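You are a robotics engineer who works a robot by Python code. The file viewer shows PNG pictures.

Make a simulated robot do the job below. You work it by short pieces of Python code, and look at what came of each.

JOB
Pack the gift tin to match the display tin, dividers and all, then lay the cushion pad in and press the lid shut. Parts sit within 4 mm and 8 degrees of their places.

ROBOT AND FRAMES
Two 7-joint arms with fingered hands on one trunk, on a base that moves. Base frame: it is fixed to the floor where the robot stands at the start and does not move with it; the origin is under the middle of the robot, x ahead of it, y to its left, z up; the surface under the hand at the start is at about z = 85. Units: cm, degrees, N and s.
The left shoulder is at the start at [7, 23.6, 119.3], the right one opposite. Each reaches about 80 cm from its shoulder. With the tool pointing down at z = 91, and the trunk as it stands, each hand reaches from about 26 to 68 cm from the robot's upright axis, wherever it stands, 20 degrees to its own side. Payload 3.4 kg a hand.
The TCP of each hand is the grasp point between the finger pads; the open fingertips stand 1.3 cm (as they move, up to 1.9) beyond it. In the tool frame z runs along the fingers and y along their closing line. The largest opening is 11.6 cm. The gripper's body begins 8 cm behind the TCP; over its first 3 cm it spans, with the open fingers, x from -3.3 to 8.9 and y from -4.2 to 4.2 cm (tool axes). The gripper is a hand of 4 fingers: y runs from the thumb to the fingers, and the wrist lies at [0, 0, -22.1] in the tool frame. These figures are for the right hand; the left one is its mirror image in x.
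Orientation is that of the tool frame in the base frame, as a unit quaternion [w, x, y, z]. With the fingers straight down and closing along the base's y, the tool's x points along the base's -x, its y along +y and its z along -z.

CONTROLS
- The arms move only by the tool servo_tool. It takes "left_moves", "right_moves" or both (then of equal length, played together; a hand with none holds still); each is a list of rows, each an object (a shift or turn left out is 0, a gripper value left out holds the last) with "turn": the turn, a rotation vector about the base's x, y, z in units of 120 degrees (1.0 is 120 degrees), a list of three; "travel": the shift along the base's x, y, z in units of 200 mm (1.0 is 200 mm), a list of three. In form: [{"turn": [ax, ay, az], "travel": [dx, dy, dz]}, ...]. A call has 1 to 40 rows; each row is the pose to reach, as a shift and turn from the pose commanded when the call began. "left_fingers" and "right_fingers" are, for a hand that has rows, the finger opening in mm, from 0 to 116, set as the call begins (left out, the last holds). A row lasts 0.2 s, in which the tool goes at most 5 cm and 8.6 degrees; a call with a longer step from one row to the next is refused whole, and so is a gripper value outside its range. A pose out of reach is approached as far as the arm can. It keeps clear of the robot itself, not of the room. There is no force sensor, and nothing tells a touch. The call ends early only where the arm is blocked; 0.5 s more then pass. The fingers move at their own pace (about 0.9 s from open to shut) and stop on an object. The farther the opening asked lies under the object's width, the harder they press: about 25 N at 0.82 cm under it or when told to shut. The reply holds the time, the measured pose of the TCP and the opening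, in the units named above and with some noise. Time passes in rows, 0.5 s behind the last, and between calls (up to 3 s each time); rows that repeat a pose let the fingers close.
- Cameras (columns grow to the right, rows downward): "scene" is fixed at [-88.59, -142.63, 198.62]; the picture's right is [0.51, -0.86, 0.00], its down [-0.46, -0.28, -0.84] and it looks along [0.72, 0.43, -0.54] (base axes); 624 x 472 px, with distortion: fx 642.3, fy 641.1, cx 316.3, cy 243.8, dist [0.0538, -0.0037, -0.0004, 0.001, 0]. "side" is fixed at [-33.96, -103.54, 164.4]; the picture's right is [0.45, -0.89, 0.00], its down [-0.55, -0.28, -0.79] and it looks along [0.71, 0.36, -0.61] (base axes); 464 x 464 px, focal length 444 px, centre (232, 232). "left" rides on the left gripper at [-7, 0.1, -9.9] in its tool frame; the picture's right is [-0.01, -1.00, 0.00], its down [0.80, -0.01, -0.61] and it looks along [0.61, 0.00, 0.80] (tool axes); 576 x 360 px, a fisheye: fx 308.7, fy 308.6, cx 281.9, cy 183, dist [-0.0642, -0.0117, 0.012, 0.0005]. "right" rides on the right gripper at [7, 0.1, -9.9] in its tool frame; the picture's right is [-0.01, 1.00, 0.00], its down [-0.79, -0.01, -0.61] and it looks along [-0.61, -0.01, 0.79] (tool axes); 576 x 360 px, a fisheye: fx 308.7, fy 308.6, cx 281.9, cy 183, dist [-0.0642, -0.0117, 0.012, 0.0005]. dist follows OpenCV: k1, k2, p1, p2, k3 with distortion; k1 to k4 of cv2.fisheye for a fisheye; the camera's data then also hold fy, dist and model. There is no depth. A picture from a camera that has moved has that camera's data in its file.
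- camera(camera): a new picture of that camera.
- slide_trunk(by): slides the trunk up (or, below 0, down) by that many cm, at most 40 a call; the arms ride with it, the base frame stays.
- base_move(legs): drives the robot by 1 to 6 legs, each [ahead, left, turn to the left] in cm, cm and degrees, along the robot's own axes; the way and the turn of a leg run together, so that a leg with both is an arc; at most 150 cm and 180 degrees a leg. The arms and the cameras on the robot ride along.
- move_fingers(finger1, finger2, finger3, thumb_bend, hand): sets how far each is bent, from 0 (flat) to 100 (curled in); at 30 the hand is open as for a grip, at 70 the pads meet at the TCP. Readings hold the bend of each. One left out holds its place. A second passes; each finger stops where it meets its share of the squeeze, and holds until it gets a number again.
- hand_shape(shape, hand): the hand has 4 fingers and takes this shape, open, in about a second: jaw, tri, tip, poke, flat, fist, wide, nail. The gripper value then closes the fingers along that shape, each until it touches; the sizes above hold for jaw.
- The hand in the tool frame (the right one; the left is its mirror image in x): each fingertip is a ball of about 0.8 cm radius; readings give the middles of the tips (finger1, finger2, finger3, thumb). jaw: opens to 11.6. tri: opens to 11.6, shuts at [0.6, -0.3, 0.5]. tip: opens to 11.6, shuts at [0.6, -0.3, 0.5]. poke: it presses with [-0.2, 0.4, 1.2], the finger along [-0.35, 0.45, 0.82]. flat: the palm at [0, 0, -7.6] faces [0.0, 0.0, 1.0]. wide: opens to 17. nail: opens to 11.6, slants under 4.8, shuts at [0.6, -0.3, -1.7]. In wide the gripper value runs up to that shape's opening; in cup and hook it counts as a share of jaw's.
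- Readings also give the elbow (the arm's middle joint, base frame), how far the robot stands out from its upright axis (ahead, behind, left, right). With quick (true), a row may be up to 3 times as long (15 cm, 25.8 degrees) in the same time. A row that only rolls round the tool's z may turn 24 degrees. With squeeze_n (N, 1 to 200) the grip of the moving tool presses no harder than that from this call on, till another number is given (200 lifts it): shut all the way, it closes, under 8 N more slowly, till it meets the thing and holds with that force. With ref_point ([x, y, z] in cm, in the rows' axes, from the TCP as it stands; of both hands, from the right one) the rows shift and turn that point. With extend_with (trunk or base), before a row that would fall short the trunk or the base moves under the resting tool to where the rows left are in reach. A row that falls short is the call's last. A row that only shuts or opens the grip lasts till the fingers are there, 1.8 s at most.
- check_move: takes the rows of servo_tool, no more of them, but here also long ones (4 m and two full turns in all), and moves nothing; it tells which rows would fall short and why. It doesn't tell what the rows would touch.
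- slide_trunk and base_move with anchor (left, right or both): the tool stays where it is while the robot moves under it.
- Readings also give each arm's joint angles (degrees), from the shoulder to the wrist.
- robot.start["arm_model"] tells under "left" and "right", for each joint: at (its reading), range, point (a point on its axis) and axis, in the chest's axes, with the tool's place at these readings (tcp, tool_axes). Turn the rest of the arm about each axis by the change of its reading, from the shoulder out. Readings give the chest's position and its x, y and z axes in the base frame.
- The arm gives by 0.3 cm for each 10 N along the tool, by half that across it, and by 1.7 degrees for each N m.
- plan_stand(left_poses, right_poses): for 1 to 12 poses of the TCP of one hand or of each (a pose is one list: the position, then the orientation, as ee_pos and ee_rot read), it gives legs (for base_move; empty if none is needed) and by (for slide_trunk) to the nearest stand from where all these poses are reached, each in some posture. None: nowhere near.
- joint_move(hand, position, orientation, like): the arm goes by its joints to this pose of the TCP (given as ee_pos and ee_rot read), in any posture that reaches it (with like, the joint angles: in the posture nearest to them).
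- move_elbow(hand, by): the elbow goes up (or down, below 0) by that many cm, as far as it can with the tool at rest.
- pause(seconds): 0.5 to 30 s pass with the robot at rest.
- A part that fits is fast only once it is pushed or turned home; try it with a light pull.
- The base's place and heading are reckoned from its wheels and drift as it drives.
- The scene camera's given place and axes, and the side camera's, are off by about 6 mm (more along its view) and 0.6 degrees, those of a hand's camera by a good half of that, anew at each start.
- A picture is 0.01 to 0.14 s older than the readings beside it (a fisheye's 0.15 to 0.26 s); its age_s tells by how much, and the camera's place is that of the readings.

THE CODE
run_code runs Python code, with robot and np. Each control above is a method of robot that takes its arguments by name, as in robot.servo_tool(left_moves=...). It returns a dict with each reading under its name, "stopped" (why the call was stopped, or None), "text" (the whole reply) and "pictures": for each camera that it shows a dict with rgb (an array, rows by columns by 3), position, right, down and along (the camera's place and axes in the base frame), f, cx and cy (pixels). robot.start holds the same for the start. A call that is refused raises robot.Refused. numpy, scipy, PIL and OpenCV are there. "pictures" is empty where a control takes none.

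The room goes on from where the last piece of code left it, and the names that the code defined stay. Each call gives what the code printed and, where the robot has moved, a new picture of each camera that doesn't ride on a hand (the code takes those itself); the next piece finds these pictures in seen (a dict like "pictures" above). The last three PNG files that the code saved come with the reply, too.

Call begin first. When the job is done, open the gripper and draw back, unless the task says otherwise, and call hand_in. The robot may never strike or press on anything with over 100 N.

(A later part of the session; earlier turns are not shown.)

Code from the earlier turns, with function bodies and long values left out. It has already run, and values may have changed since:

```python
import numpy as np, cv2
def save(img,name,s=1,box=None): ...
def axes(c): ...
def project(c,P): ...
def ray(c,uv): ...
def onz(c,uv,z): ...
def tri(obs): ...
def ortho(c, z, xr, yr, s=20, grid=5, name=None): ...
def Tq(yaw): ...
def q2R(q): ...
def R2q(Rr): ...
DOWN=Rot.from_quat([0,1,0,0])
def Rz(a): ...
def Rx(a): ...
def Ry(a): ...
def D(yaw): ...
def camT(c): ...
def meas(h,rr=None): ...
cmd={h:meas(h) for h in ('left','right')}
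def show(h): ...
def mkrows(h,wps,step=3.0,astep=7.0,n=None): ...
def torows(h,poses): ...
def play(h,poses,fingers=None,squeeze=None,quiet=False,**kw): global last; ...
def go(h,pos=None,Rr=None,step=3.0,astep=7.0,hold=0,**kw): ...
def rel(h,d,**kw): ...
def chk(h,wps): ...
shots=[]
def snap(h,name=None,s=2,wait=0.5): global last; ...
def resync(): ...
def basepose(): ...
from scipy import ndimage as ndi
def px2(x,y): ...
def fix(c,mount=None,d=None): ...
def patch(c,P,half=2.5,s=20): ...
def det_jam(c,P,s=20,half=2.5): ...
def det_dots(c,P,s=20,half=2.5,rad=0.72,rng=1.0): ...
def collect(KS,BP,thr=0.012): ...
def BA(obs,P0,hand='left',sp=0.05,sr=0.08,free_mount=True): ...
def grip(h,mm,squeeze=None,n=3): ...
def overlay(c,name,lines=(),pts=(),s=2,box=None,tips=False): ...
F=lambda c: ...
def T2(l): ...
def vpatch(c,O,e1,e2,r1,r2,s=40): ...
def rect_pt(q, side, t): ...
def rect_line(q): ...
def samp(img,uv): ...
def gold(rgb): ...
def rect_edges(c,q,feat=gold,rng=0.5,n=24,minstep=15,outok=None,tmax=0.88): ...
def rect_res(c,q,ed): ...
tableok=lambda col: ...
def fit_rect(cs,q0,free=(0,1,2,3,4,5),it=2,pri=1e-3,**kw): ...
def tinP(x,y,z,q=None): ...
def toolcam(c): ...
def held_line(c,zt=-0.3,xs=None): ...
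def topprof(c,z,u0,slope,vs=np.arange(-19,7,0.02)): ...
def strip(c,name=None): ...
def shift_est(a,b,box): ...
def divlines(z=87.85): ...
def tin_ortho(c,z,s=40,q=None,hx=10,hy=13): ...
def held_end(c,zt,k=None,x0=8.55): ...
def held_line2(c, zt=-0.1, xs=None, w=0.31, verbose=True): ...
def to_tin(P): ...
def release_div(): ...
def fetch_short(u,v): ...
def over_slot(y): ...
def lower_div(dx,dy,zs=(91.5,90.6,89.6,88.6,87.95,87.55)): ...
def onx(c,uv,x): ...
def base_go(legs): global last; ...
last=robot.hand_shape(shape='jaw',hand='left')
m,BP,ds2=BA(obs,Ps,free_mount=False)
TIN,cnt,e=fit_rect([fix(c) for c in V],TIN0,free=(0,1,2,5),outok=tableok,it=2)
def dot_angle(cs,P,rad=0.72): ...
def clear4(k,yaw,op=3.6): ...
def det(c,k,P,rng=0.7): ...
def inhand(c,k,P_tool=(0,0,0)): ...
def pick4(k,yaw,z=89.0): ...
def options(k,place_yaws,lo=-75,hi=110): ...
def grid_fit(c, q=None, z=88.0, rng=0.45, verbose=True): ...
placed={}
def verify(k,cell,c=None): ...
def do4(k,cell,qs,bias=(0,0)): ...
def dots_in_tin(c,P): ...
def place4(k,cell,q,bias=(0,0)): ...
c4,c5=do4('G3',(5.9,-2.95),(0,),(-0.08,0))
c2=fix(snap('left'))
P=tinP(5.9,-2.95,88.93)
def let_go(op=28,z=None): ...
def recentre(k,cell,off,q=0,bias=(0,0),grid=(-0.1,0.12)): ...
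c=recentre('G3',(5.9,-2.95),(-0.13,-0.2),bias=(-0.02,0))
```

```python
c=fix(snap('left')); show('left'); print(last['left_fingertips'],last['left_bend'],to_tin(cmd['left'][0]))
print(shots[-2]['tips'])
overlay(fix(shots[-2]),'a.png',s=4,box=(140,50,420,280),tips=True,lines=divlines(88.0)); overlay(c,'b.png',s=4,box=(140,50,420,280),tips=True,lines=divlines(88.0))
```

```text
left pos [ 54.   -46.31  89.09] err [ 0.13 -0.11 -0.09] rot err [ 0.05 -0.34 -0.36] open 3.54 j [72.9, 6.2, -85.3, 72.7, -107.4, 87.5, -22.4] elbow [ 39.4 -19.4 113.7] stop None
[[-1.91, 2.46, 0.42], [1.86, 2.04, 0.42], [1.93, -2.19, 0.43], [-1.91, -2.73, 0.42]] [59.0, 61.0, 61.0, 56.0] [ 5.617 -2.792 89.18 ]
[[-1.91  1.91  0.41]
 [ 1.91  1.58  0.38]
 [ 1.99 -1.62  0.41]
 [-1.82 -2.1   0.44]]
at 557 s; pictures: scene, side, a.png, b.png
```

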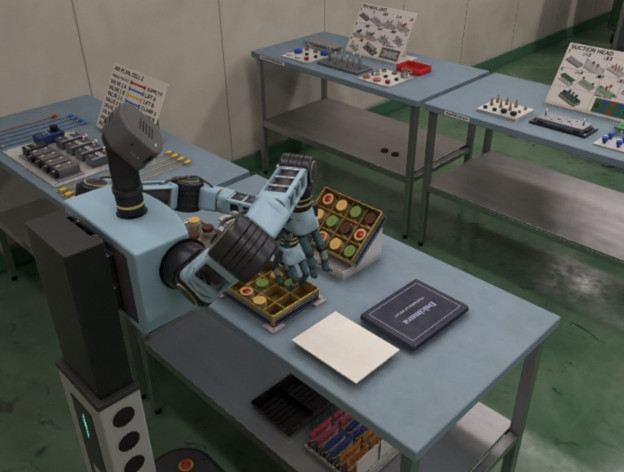

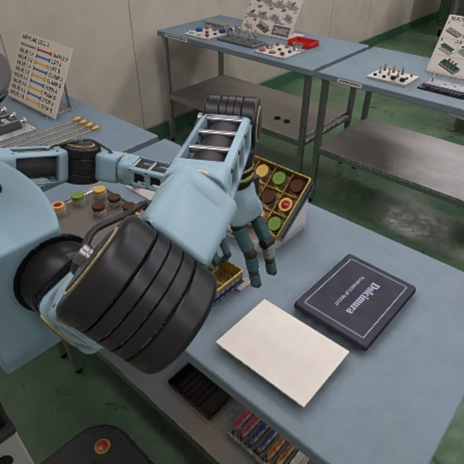

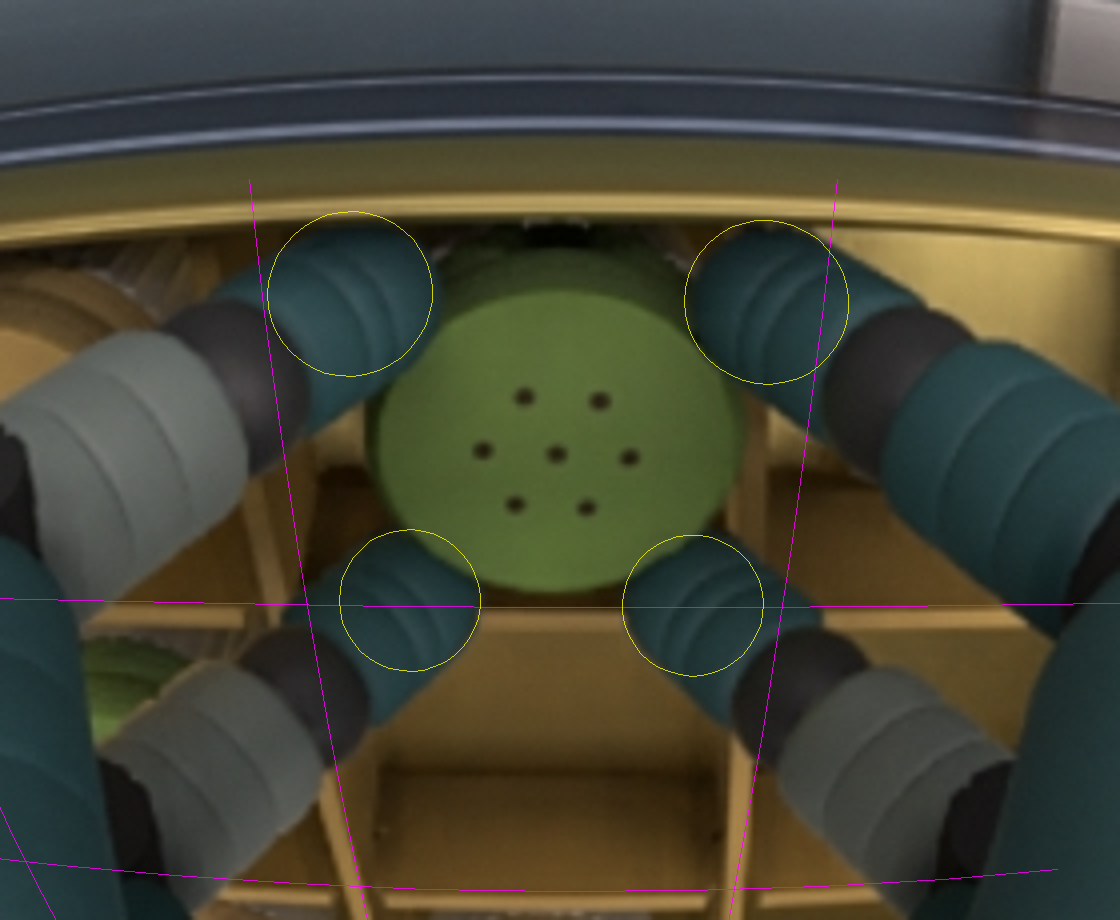

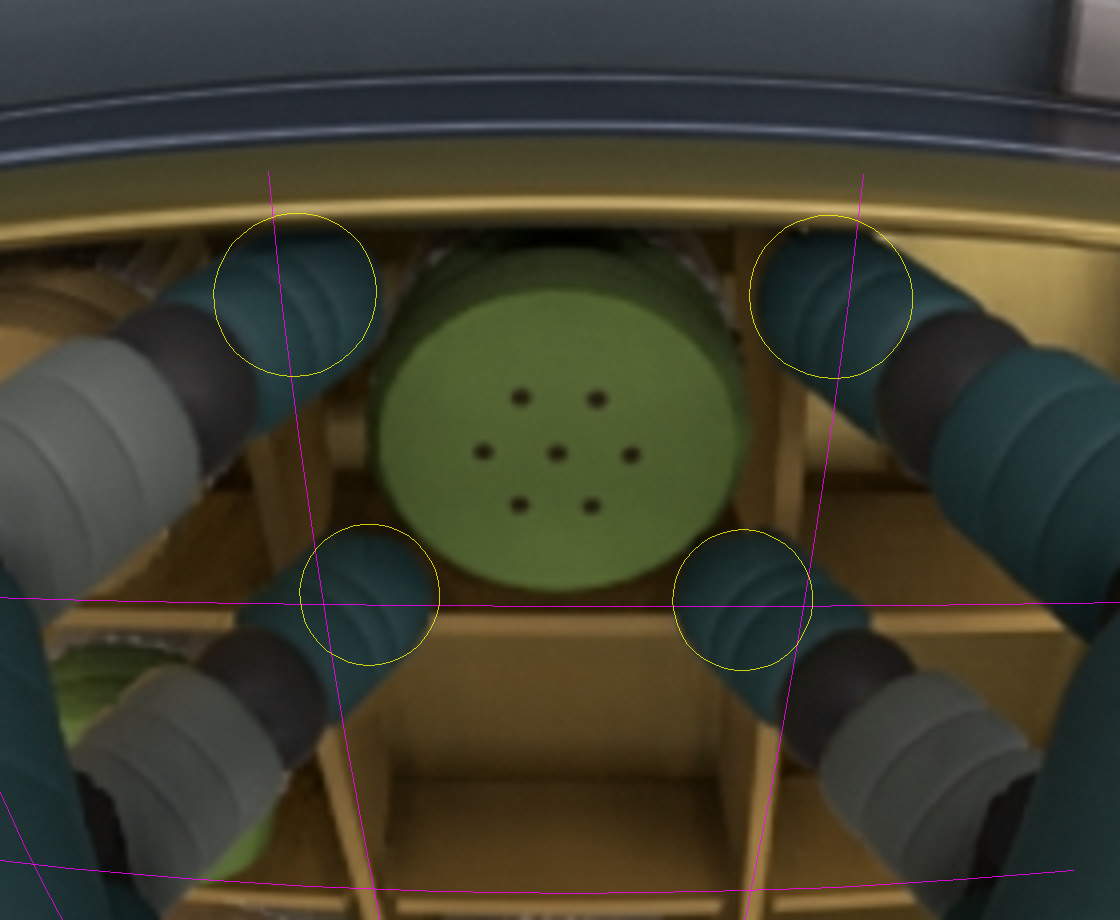

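```python
rel('left',[0,0,1.2],step=0.4,quiet=True); print(last['left_fingertips']); rel('left',[0,0,3.5],step=1.5,quiet=True); print(last['left_fingertips'])
c=verify('G3',(5.9,-2.95)); print(dots_in_tin(c,tinP(5.9,-2.95,88.93))); overlay(c,'a.png',tips=True)
go('left',tinP(3,-2.95,98),fingers=100,hold=3,quiet=True); c=fix(snap('left')); 
for k in placed: verify(k,placed[k],c)
```

```text
[[-1.95, 2.59, 0.44], [1.89, 2.55, 0.46], [1.92, -2.63, 0.31], [-1.89, -2.6, 0.51]]
[[-1.95, 2.59, 0.44], [1.89, 2.55, 0.46], [1.92, -2.63, 0.31], [-1.89, -2.6, 0.51]]
G3 (5.9, -2.95) offset [-0.08  0.05] grid [-0.23  0.24] score 0.06
(np.float64(-1.3), 25)
G1 (0, 2.95) offset [-0.17  0.14] grid [-0.3   0.22] score 0.06
Y3 (-5.9, -2.95) offset [-0.34  0.23] grid [-0.3   0.22] score 0.06
J3 (-5.9, 2.95) offset [-0.17  0.17] grid [-0.3   0.22] score 1.287
Y2 (5.9, 2.95) offset [-0.36  0.13] grid [-0.3   0.22] score 0.06
G3 (5.9, -2.95) offset [-0.15  0.1 ] grid [-0.3   0.22] score 0.06
at 561 s; pictures: scene, side, a.png
```

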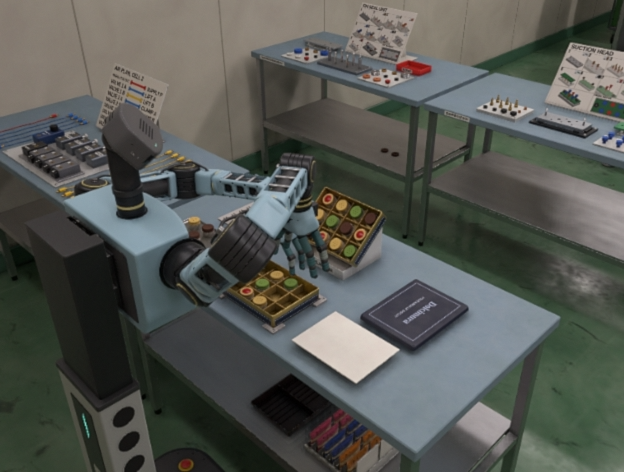

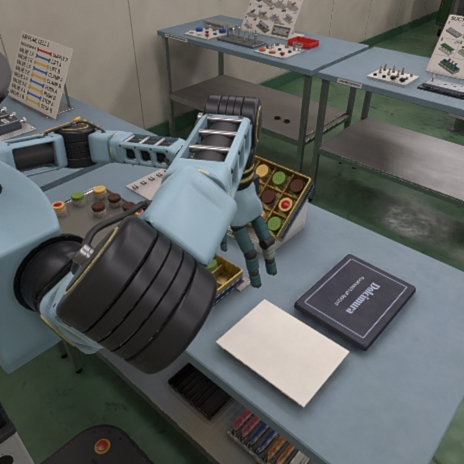

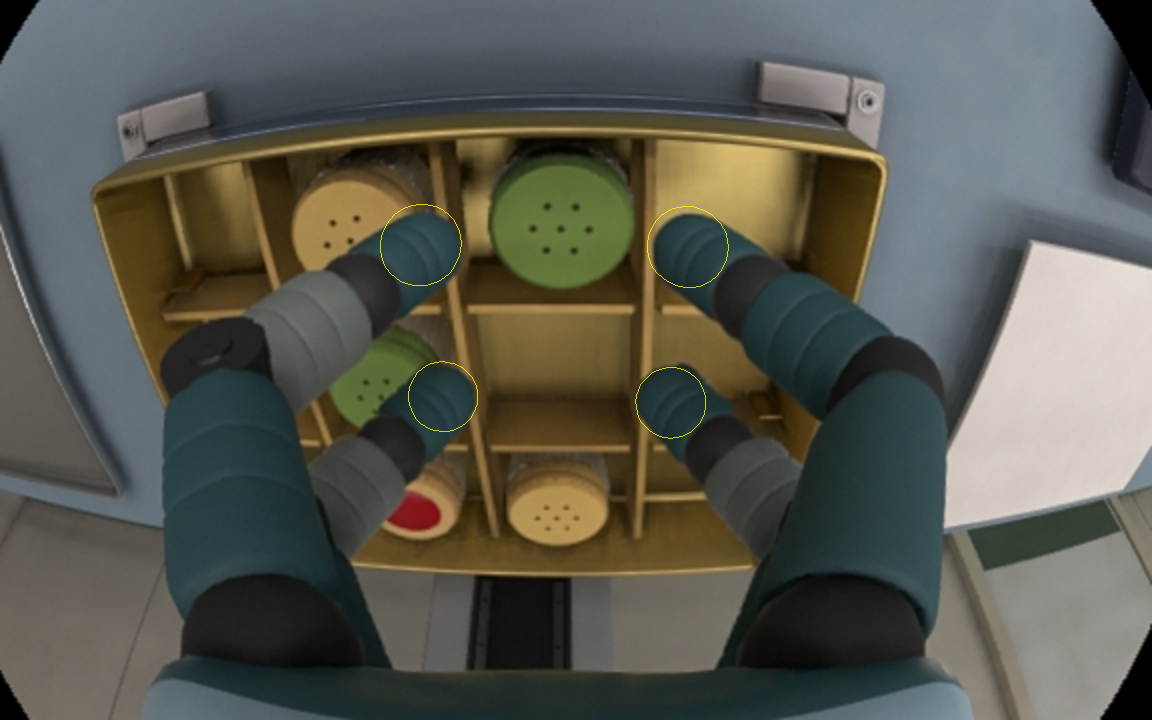

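```python
go('left',tinP(3,0,103),fingers=116,hold=2,quiet=True); c=fix(snap('left')); q,_,_=fit_rect([c],TIN,free=(0,1,2),outok=tableok); print(q)
go('left',tinP(0,5,102),D(90.6),quiet=True); c2=fix(snap('left')); q2,_,_=fit_rect([c2],TIN,free=(0,1,2),outok=tableok); print(q2)
save(tin_ortho(c,88.0,50,q),'a.png'); save(tin_ortho(c2,88.0,50,q2),'b.png')
```

```text
[ 48.081 -43.174   0.707   9.08   12.024  89.65 ]
[ 48.005 -43.195   0.934   9.08   12.024  89.65 ]
at 566 s; pictures: scene, side, a.png, b.png
```

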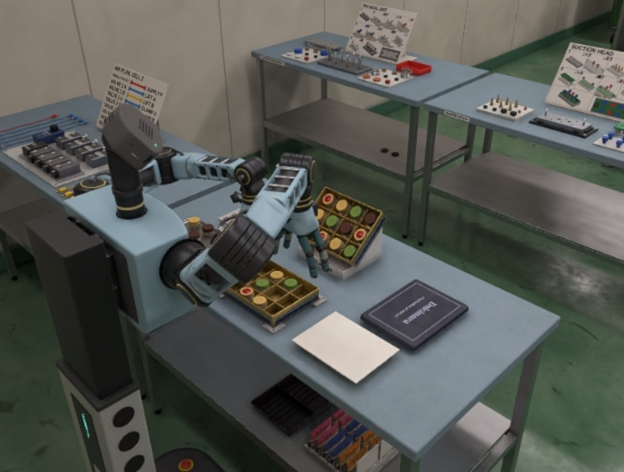

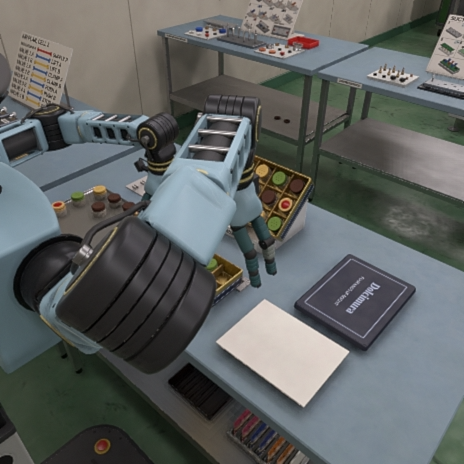

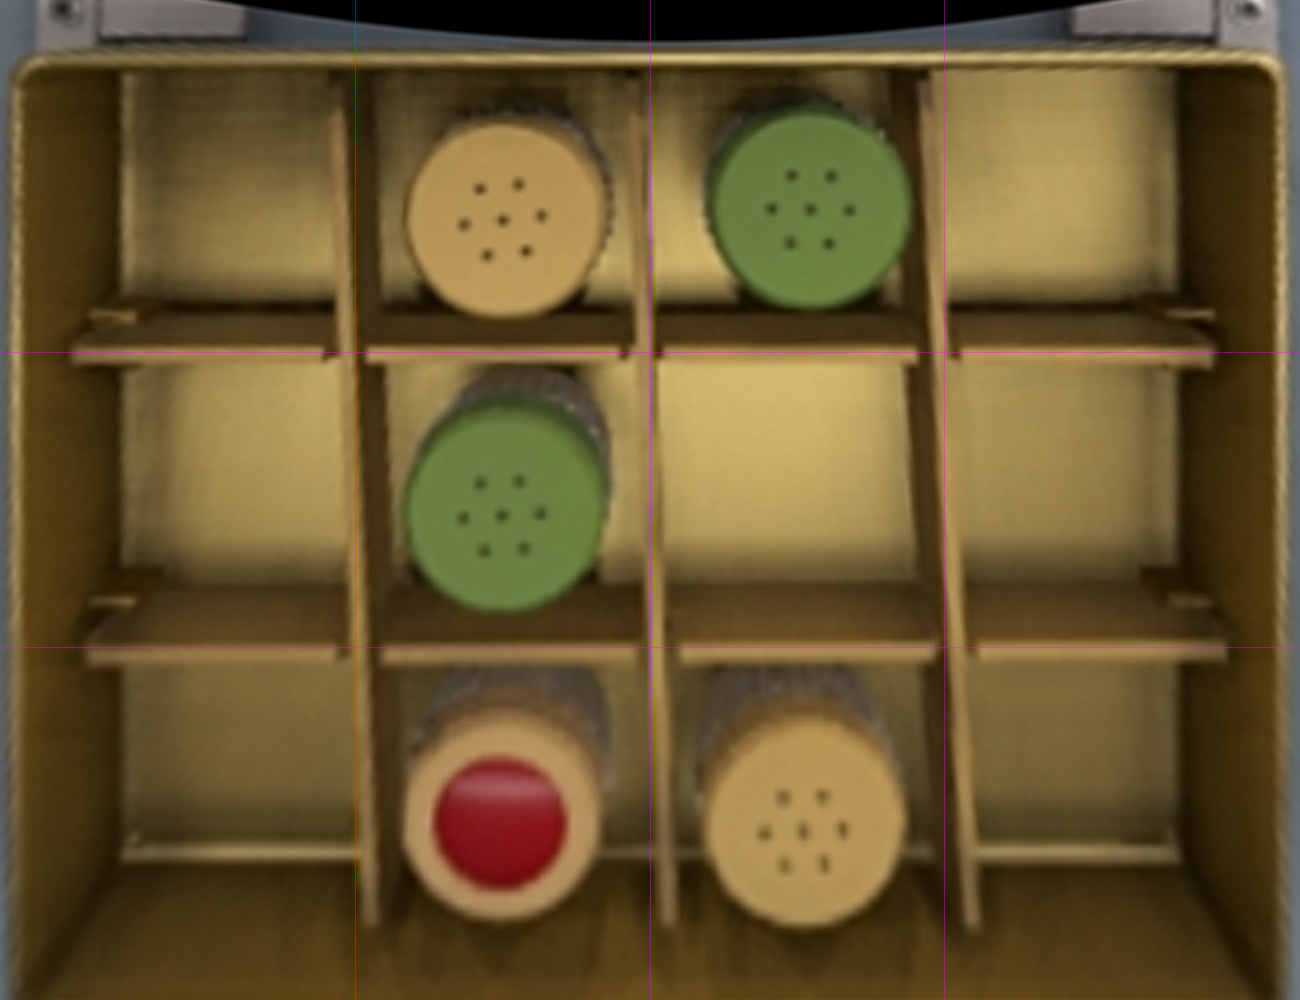

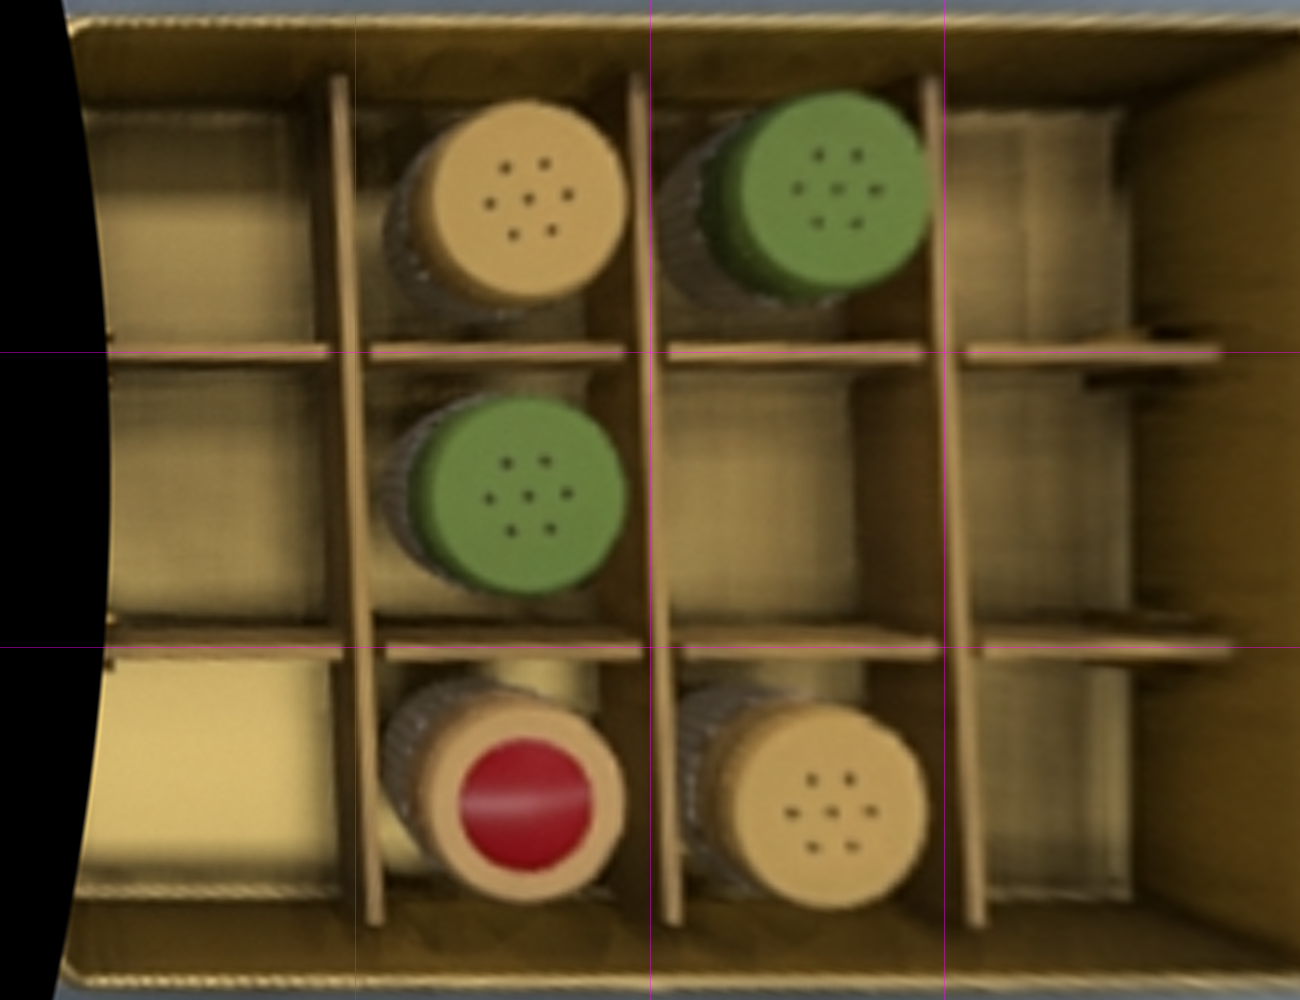

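```python
def survey_tin(n=3):
    global TIN
    cs=[]
    p=cmd['left'][0].copy(); p[2]=max(p[2],99); go('left',p,fingers=116,quiet=True)
    order=[((0,5,102),90),((3,0,103),0),((0,-5,102),-90)]
    if (cmd['left'][1]*DOWN.inv()).as_rotvec()[2]<0: order=order[::-1]
    for p,yw in order:
        go('left',tinP(*p),D(yw+0.7),quiet=True); cs.append(fix(snap('left')))
    TIN,cnt,e=fit_rect(cs,TIN,free=(0,1,2),outok=tableok,rng=0.7); print('TIN',TIN,e)
    return cs
def short_lines(c,q,z=88.0):
    # y of each short divider in the far and near rows
    img=[ndi.spline_filter(c['rgb'][...,i].astype(float)) for i in range(3)]; ss=np.arange(-0.9,0.9,0.01); out=[]
    for l in (5.9,0,-5.9):
        xs=np.r_[np.arange(-8.2,-3.5,0.4),np.arange(-2.2,2.3,0.4),np.arange(3.6,8.2,0.4)]
        X,S=np.meshgrid(xs,ss,indexing='ij'); uv=project(c,Rz(q[2]).apply(np.stack([X,l+S,0*S],-1).reshape(-1,3)).reshape(X.shape+(3,))+[q[0],q[1],z])
        G=np.sqrt(sum(ndi.gaussian_filter1d(samp(i,uv),2.5,axis=1,order=1)**2 for i in img)); G/=G.max(1,keepdims=True)+0.5; I=np.arange(len(xs)); best=(-1,)
        for sl in np.radians(np.arange(-4,4,0.05)):
            y0=np.arange(-0.35,0.35,0.01)[:,None]; yc=y0+sl*xs[None]
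            a,b=[ndi.map_coordinates(G,[np.broadcast_to(I,yc.shape),(yc+d+0.9)*100],order=1).mean(1) for d in (-0.155,0.155)]; sc=a*b; i=np.argmax(sc)
            if sc[i]>best[0]: best=(sc[i],np.degrees(sl),y0[i,0])
        out.append((round(best[2],2),round(best[1],2)))
    return np.array(out)
cs=survey_tin()
for c in cs: q,_,_=fit_rect([c],TIN,free=(0,1,2),outok=tableok); print(q[:3],short_lines(c,q).tolist())
go('left',tinP(0,-6.0,97),D(TIN[2]+3),fingers=15,quiet=True); go('left',tinP(0,-6.0,91),step=1.5,quiet=True); c=fix(snap('left')); held_line2(c,3.0); grid_fit(c); overlay(c,'a.png',lines=divlines(88.0))
```

```text
TIN [ 48.041 -43.253   0.982   9.08   12.024  89.65 ] 0.043182893196474836
[ 48.054 -43.25    1.182] [[-0.04, 2.45], [-0.11, 2.35], [-0.18, 3.1]]
[ 48.18  -43.221   0.891] [[0.05, 2.45], [-0.04, 2.05], [-0.07, 3.0]]
[ 47.991 -43.28    0.77 ] [[0.16, 2.45], [0.11, 2.4], [0.04, 3.15]]
held2: y0 0.075 yaw 0.02 score 1.55
grid shift [(np.float64(-0.02), 30), (np.float64(0.25), 29)]
at 580 s; pictures: scene, side, a.png
```

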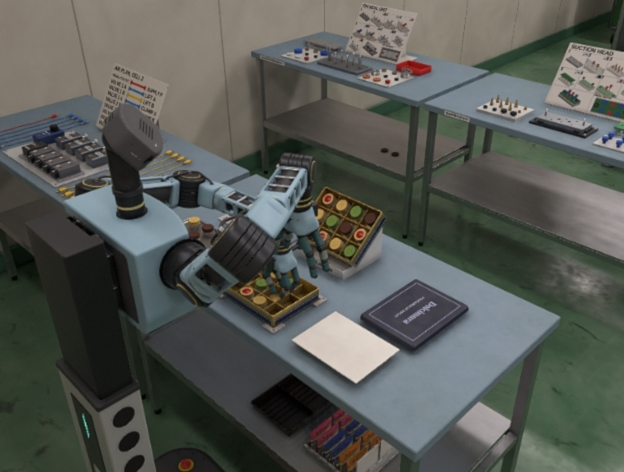

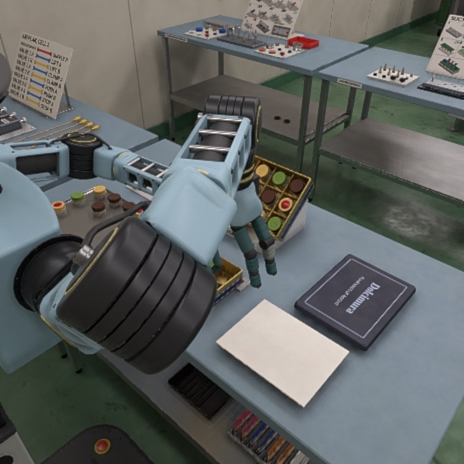

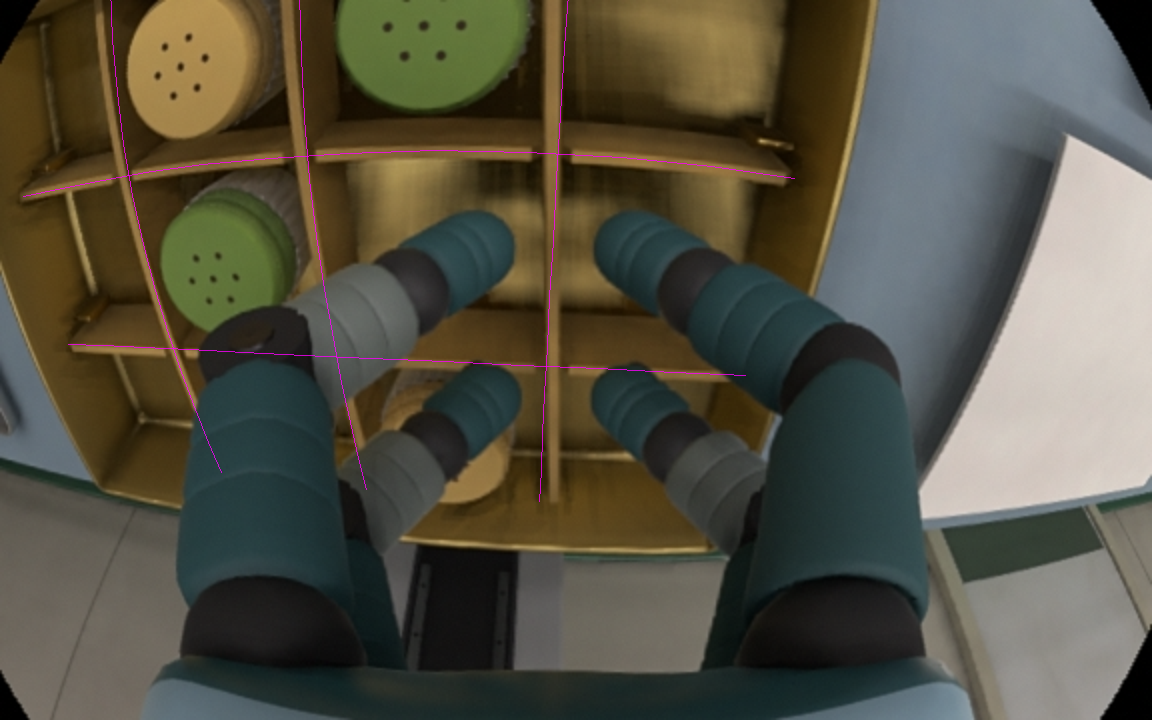

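```python
go('left',tinP(0,-5.93,88.1),step=0.6,quiet=True); play('left',[cmd['left']]*5,fingers=0,squeeze=10,quiet=True)
for yw in (1.5,-0.6):
    go('left',tinP(0,-5.9,88.1),D(TIN[2]+yw),astep=0.5,quiet=True); c=fix(snap('left')); k=held_line2(c,0.1); print('divider yaw in tin',yw-np.degrees(k[0]))
go('left',tinP(0,-5.9,88.1),D(TIN[2]+np.degrees(k[0])),astep=0.5,quiet=True); c=fix(snap('left')); overlay(c,'a.png',lines=divlines(88.0))
play('left',[cmd['left']]*4,fingers=15,quiet=True); rel('left',[0,0,2],step=0.5,quiet=True); rel('left',[0,0,6],step=2,quiet=True)
go('left',tinP(3,0,103),D(TIN[2]),fingers=116,quiet=True); c=fix(snap('left')); q,_,_=fit_rect([c],TIN,free=(0,1,2),outok=tableok); print(q[:3],short_lines(c,q).tolist()); save(tin_ortho(c,88.0,50,q),'b.png')
```

```text
held2: y0 0.050 yaw -0.94 score 1.65
divider yaw in tin 2.4399999999999986
held2: y0 0.030 yaw -0.90 score 1.70
divider yaw in tin 0.2999999999999987
[ 48.114 -43.176   0.824] [[0.05, 1.8], [-0.01, 1.75], [-0.07, 0.1]]
at 594 s; pictures: scene, side, a.png, b.png
```

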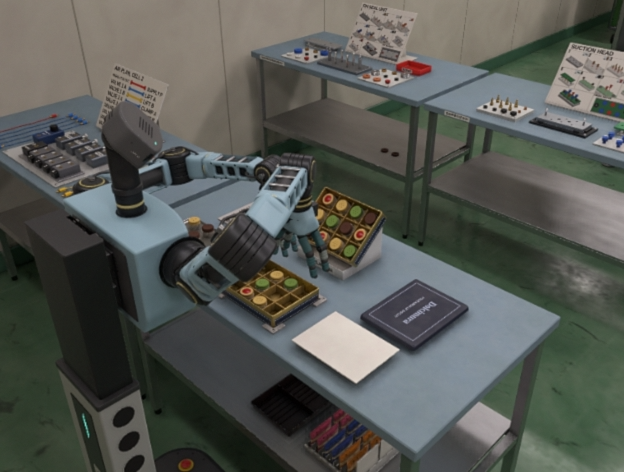

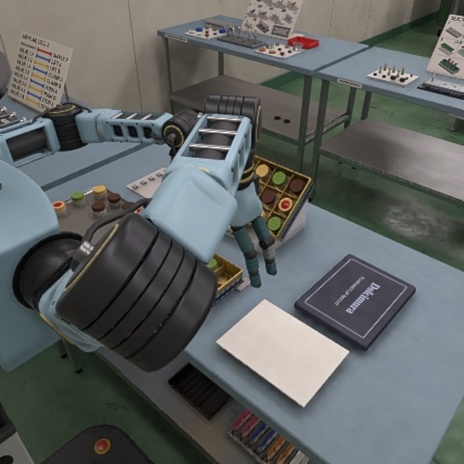

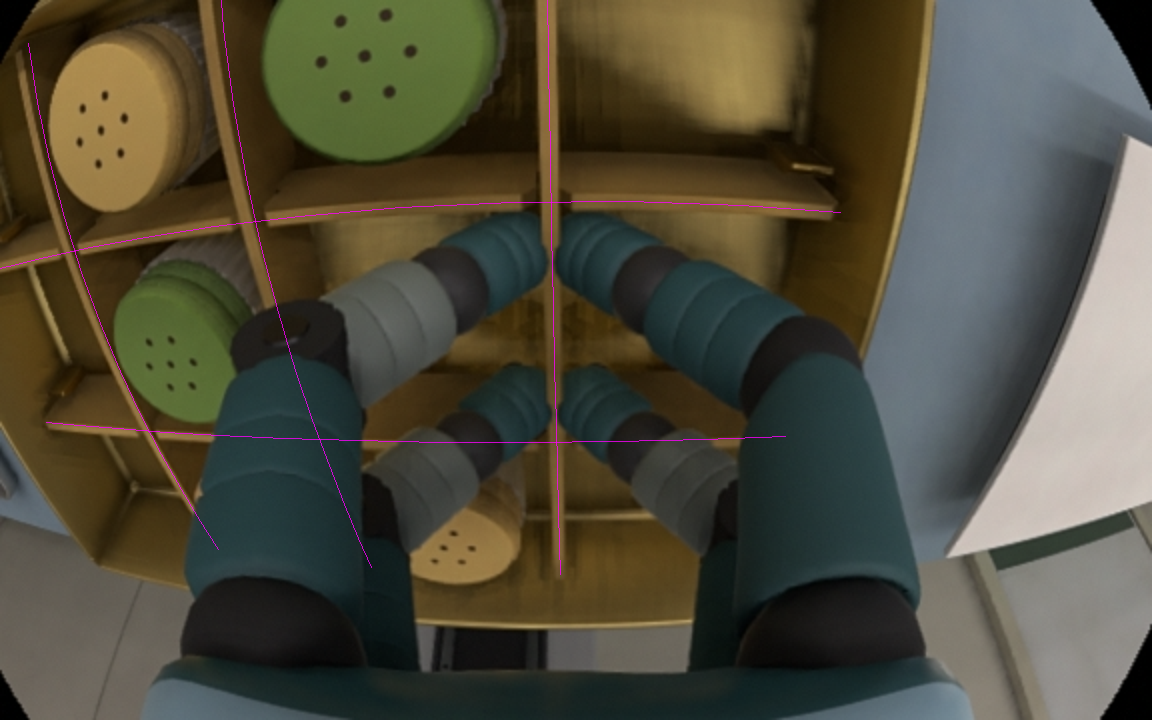

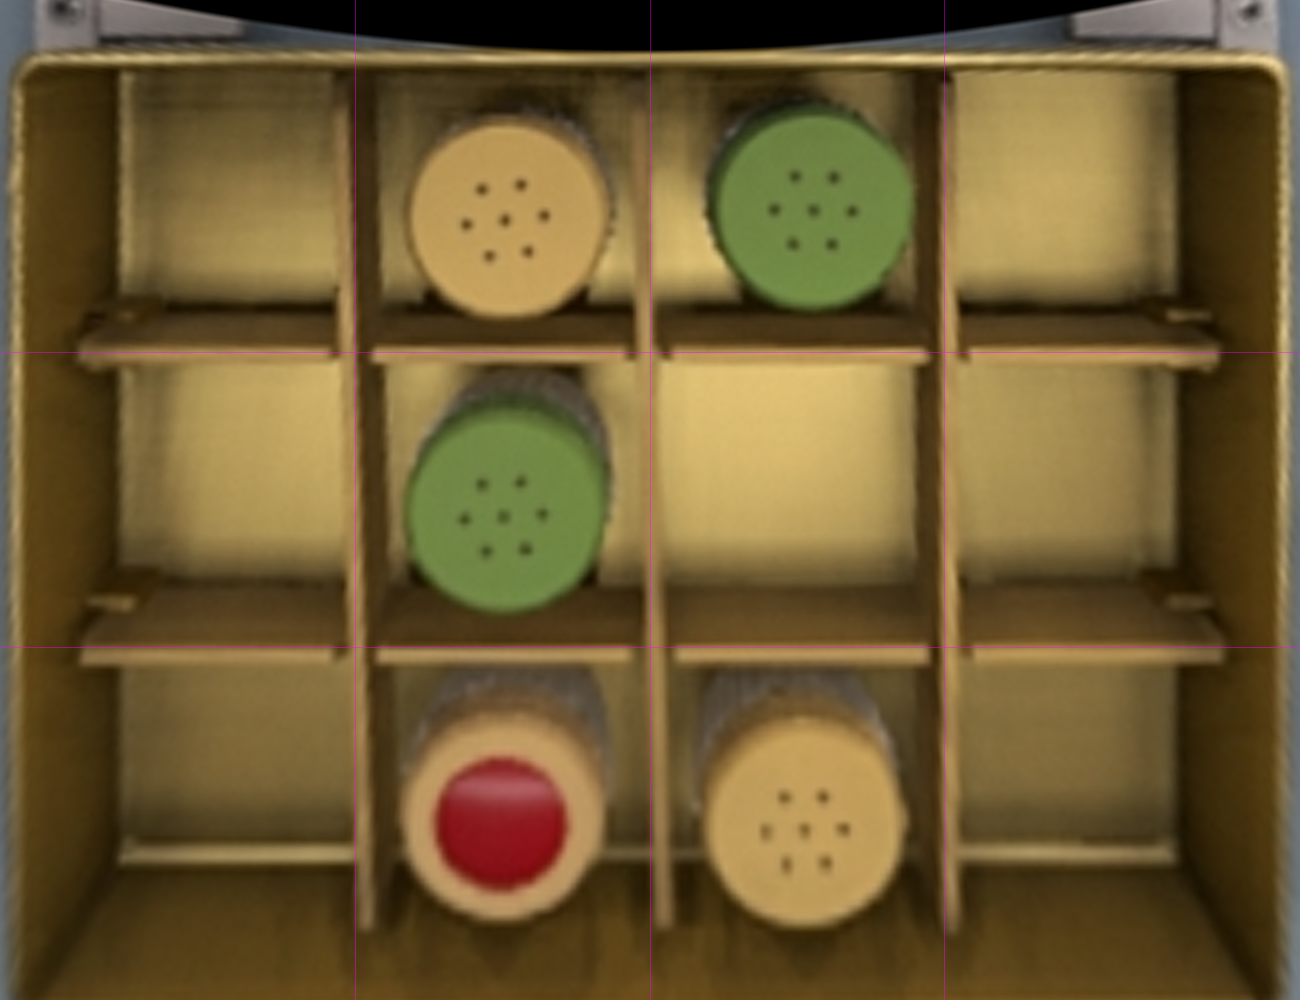

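```python
go('left',tinP(0,-5.9,97),D(TIN[2]),fingers=15,quiet=True); go('left',tinP(0,-5.9,91),step=1.5,quiet=True); c=fix(snap('left')); k=held_line2(c,3.0); assert abs(k[1])<0.25
yy=-5.9+k[1]
go('left',tinP(0,yy,88.1),step=0.6,quiet=True); play('left',[cmd['left']]*5,fingers=0,squeeze=10,quiet=True)
yw=0
for want in (-1.6,-1.7,0,0):
    c=fix(snap('left')); k=held_line2(c,0.1,verbose=False); now=yw-np.degrees(k[0]); print('divider yaw in tin',round(now,2))
    yw+=want-now; go('left',tinP(0,yy,88.1),D(TIN[2]+yw),astep=0.5,quiet=True)
play('left',[cmd['left']]*4,fingers=15,quiet=True); rel('left',[0,0,2],step=0.5,quiet=True); rel('left',[0,0,6],step=2,quiet=True)
go('left',tinP(3,0,103),D(TIN[2]),fingers=116,quiet=True); c=fix(snap('left')); q,_,_=fit_rect([c],TIN,free=(0,1,2),outok=tableok); print(q[:3],short_lines(c,q).tolist()); save(tin_ortho(c,88.0,50,q),'b.png')
```

```text
held2: y0 -0.055 yaw 0.02 score 1.57
divider yaw in tin 1.86
divider yaw in tin -1.52
divider yaw in tin -1.7
divider yaw in tin -0.08
[ 48.136 -43.084   0.838] [[0.04, 0.65], [-0.01, 0.6], [-0.05, -0.8]]
at 611 s; pictures: scene, side, b.png
```

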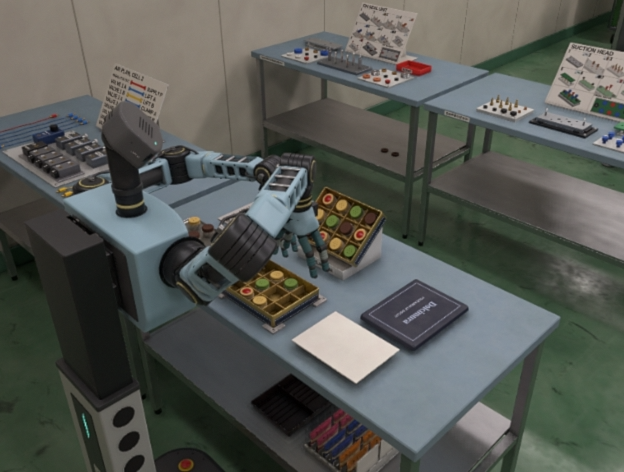

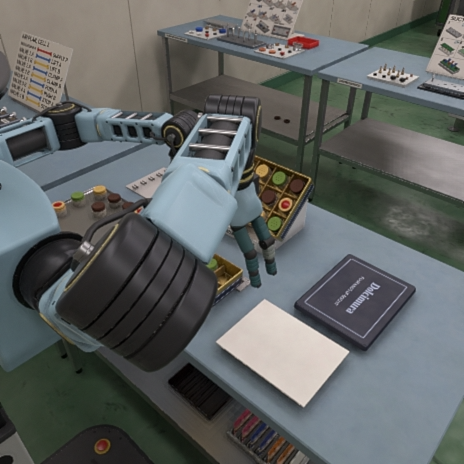

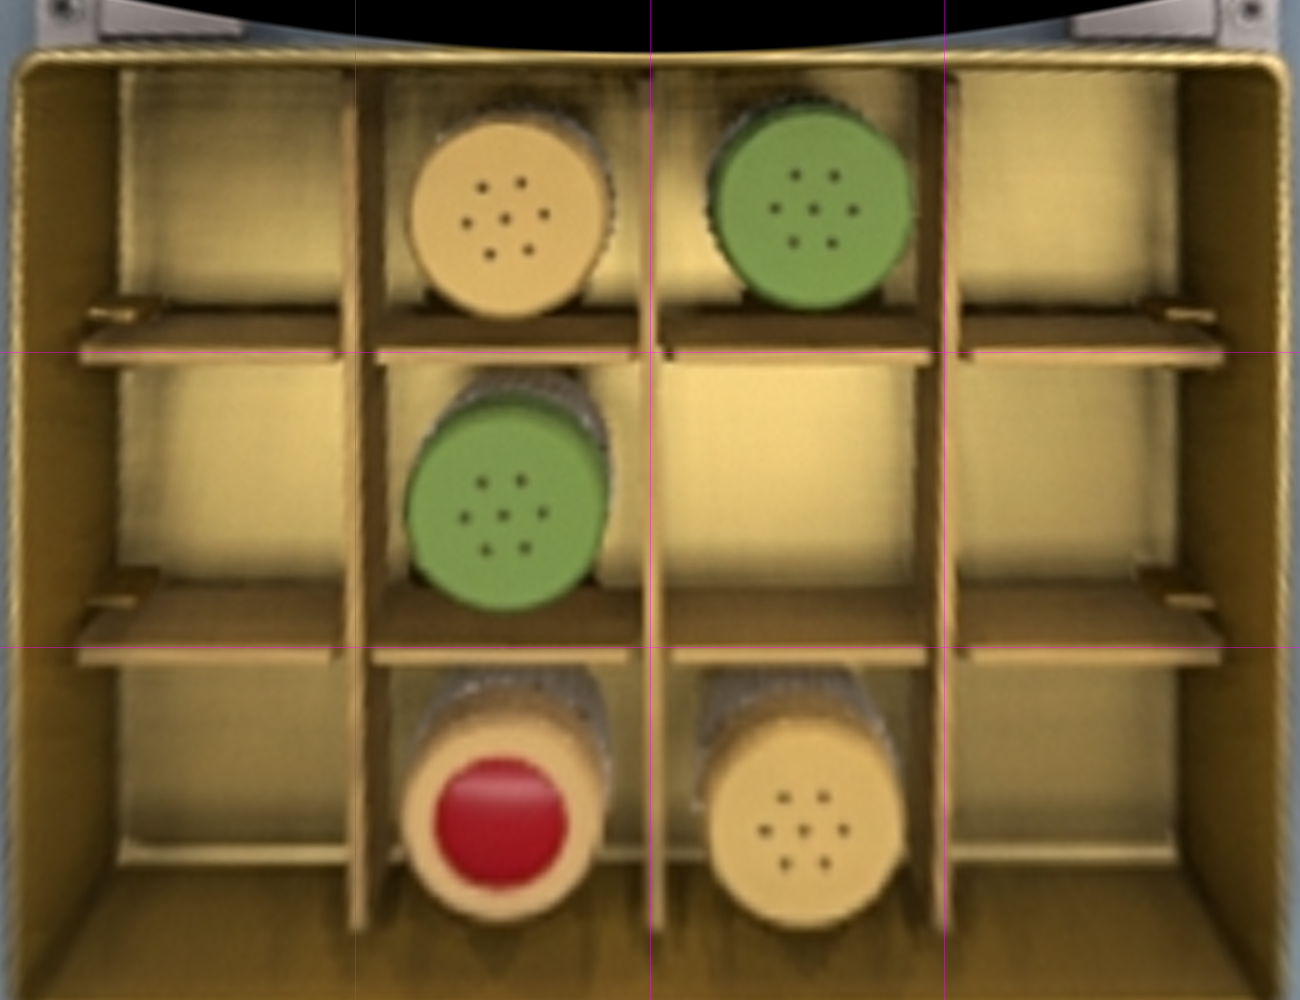

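```python
cs=survey_tin(); show('left')
def let_go(op=28,z=None):
    play('left',[cmd['left']]*6,fingers=28,quiet=True)
    rel('left',[0,0,0.4],step=0.15,quiet=True); play('left',[cmd['left']]*5,fingers=37,quiet=True)
    y=np.abs(np.array(last['left_fingertips'])[:,1]); print('tips y',y); assert y.min()>2.25
    rel('left',[0,0,1.2],step=0.4,quiet=True); rel('left',[0,0,3.5],step=1.5,quiet=True); return None
ZP=89.1
def inhand4(c,k): return inhand(c,k,(0,0,ZP-89.0))
def place4(k,cell,q,bias=(0,0)):
    yaw=q+TIN[2]; zf=ZP-0.15
    go('left',[48,-26,98],D((yaw+np.degrees((cmd['left'][1]*DOWN.inv()).as_rotvec()[2]))/2),quiet=True)
    go('left',tinP(*cell,97),D(yaw),quiet=True); go('left',tinP(*cell,93.6),step=1.5,quiet=True)
    c=fix(snap('left')); ih=inhand4(c,k); assert ih is not None and np.hypot(*ih[0][:2])<0.35,ih
    if k[0]!='J':
        a=dots_in_tin(c,c['cmd'][0]+ih[0]-[0,0,ZP-89]); print('dots',a); yaw-=np.clip(a[0]+0.5,-2.5,2.5)
    gs=np.nan_to_num(grid_fit(c)); assert np.abs(gs).max()<0.4
    t=np.array(cell)+bias+0.7*gs-0.5*Rz(-TIN[2]).apply(ih[0])[:2]
    go('left',tinP(*t,90.7),D(yaw),step=0.8,quiet=True); c2=fix(snap('left')); gs2=grid_fit(c2); ih=inhand4(c2,k); print('in hand',ih)
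    gs=np.where(np.isnan(gs2),gs,gs2); assert np.abs(gs).max()<0.35
    t=np.array(cell)+bias+0.9*gs-0.5*Rz(-TIN[2]).apply(ih[0])[:2]
    go('left',tinP(*t,89.6),step=0.4,quiet=True); go('left',tinP(*t,zf),step=0.2,quiet=True)
    c3=fix(snap('left')); dz=meas('left')[0][2]-zf; print('dz %.2f'%dz,'in hand',inhand4(c3,k)); assert dz<0.4
    let_go(); c5=verify(k,cell)
    if k[0]!='J': print('dots',dots_in_tin(c5,tinP(*cell,88.93)))
    return c3,c5
def do4(k,cell,qs,bias=(0,0)):
    o=options(k,qs)[0]; print(k,o); P=BP[k]
    p=cmd['left'][0].copy(); p[2]=max(98,p[2]); go('left',p,quiet=True); go('left',[P[0],P[1]-3,99],D(o[1]),quiet=True)
    pick4(k,o[1],ZP); return place4(k,cell,o[2],bias)
c4,c5=do4('C1',(0,-2.95),(0,90,-90)); overlay(c5,'b.png')
```

```text
TIN [ 48.081 -43.271   0.898   9.08   12.024  89.65 ] 0.029053019809662572
left pos [ 48.19 -48.33 101.85] err [ 0.07 -0.08 -0.15] rot err [ 0.16  0.02 -0.24] open 11.49 j [87.7, 7.2, -83.3, 87.6, -92.6, 96.4, -98.5] elbow [ 40.6 -18.8 121.1] stop None
C1 (np.float64(1.73), 5.7, 0)
clearance 1.73
seen [-0.031 -0.024 -0.02 ] 0.06
opening 1.96 [-1.92  1.81  0.44  1.85  1.78  0.4   1.97 -1.67  0.49 -1.79 -1.64  0.4 ]
in hand (array([-0.042,  0.012,  0.   ]), np.float64(0.06)) 1.96
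dots (np.float64(1.2), 11)
grid shift [(np.float64(-0.05), 30), (np.float64(0.35), 24)]
grid shift [(np.float64(-0.12), 28), (np.float64(0.31), 19)]
in hand (array([-0.007, -0.024,  0.   ]), np.float64(0.06))
dz -0.08 in hand (array([-0.049, -0.01 ,  0.   ]), np.float64(0.06))
tips y [2.61 2.5  2.75 2.63]
C1 (0, -2.95) offset [-0.12  0.19] grid [-0.06  0.29] score 0.06
dots (np.float64(0.5), 9)
at 656 s; pictures: scene, side, b.png
```

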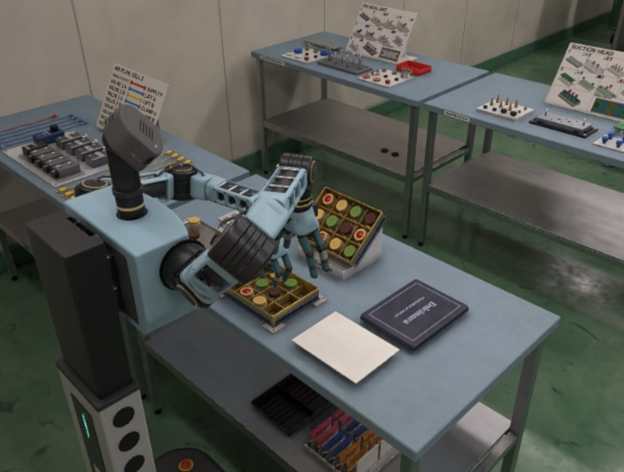

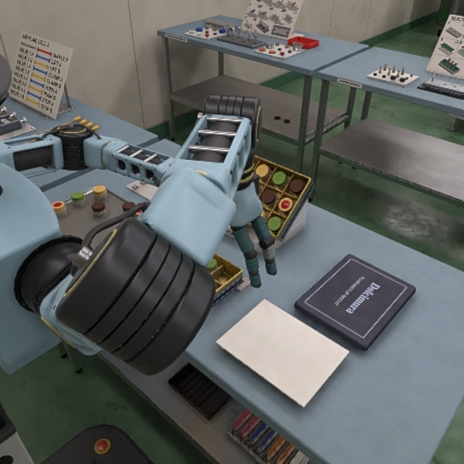

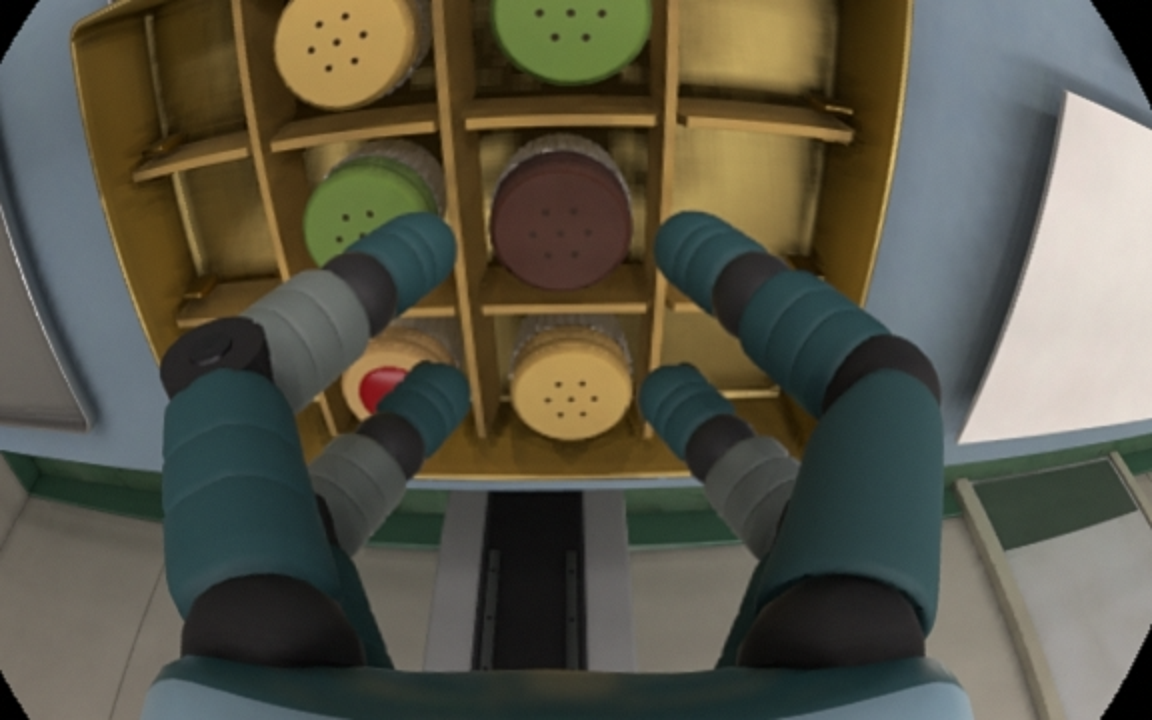

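```python
c4,c5=do4('Y1',(0,8.85),(90,-90),(0,-0.06)); overlay(c5,'a.png')
c4,c5=do4('J2',(0,-8.85),(90,),(0,0.06)); overlay(c5,'b.png')
```

```text
Y1 (np.float64(0.72), 105.2, 90)
clearance 0.72
seen [ 0.048 -0.132 -0.043] 0.06
opening 1.73 [-1.86  1.85  0.54  1.93  1.66  0.49  1.89 -1.73  0.41 -1.84 -1.56  0.5 ]
in hand (array([-0.01 , -0.006,  0.   ]), np.float64(0.06)) 1.73
dots (np.float64(0.4), 32)
grid shift [(np.float64(-0.07), 24), (np.float64(-0.25), 6)]
grid shift [(np.float64(-0.01), 24), (np.float64(0.19), 5)]
in hand (array([-0.005, -0.012,  0.   ]), np.float64(0.06))
dz -0.12 in hand (array([-0.004, -0.028,  0.   ]), np.float64(0.06))
tips y [2.67 2.66 2.75 2.54]
Y1 (0, 8.85) offset [0.04 0.12] grid [0.02 0.24] score 0.06
dots (np.float64(-1.9), 29)
J2 (np.float64(1.57), 90.0, 90)
clearance 1.57
seen [ 0.057  0.067 -0.006] 1.3012561186912364
opening 1.99 [-1.95  1.75  0.39  1.88  1.74  0.6   1.9  -1.77  0.43 -1.88 -1.79  0.52]
in hand (array([0.059, 0.031, 0.   ]), np.float64(1.299863533959354)) 1.99
grid shift [(np.float64(-0.16), 12), (np.float64(0.27), 17)]
grid shift [(np.float64(-0.07), 10), (np.float64(0.31), 17)]
in hand (array([0.076, 0.021, 0.   ]), np.float64(1.3016949238247684))
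dz 0.02 in hand (array([0.076, 0.012, 0.   ]), np.float64(1.3017547844273825))
tips y [2.63 2.77 2.68 2.55]
J2 (0, -8.85) offset [-0.05  0.35] grid [-0.06  0.28] score 1.311
at 723 s; pictures: scene, side, a.png, b.png
```

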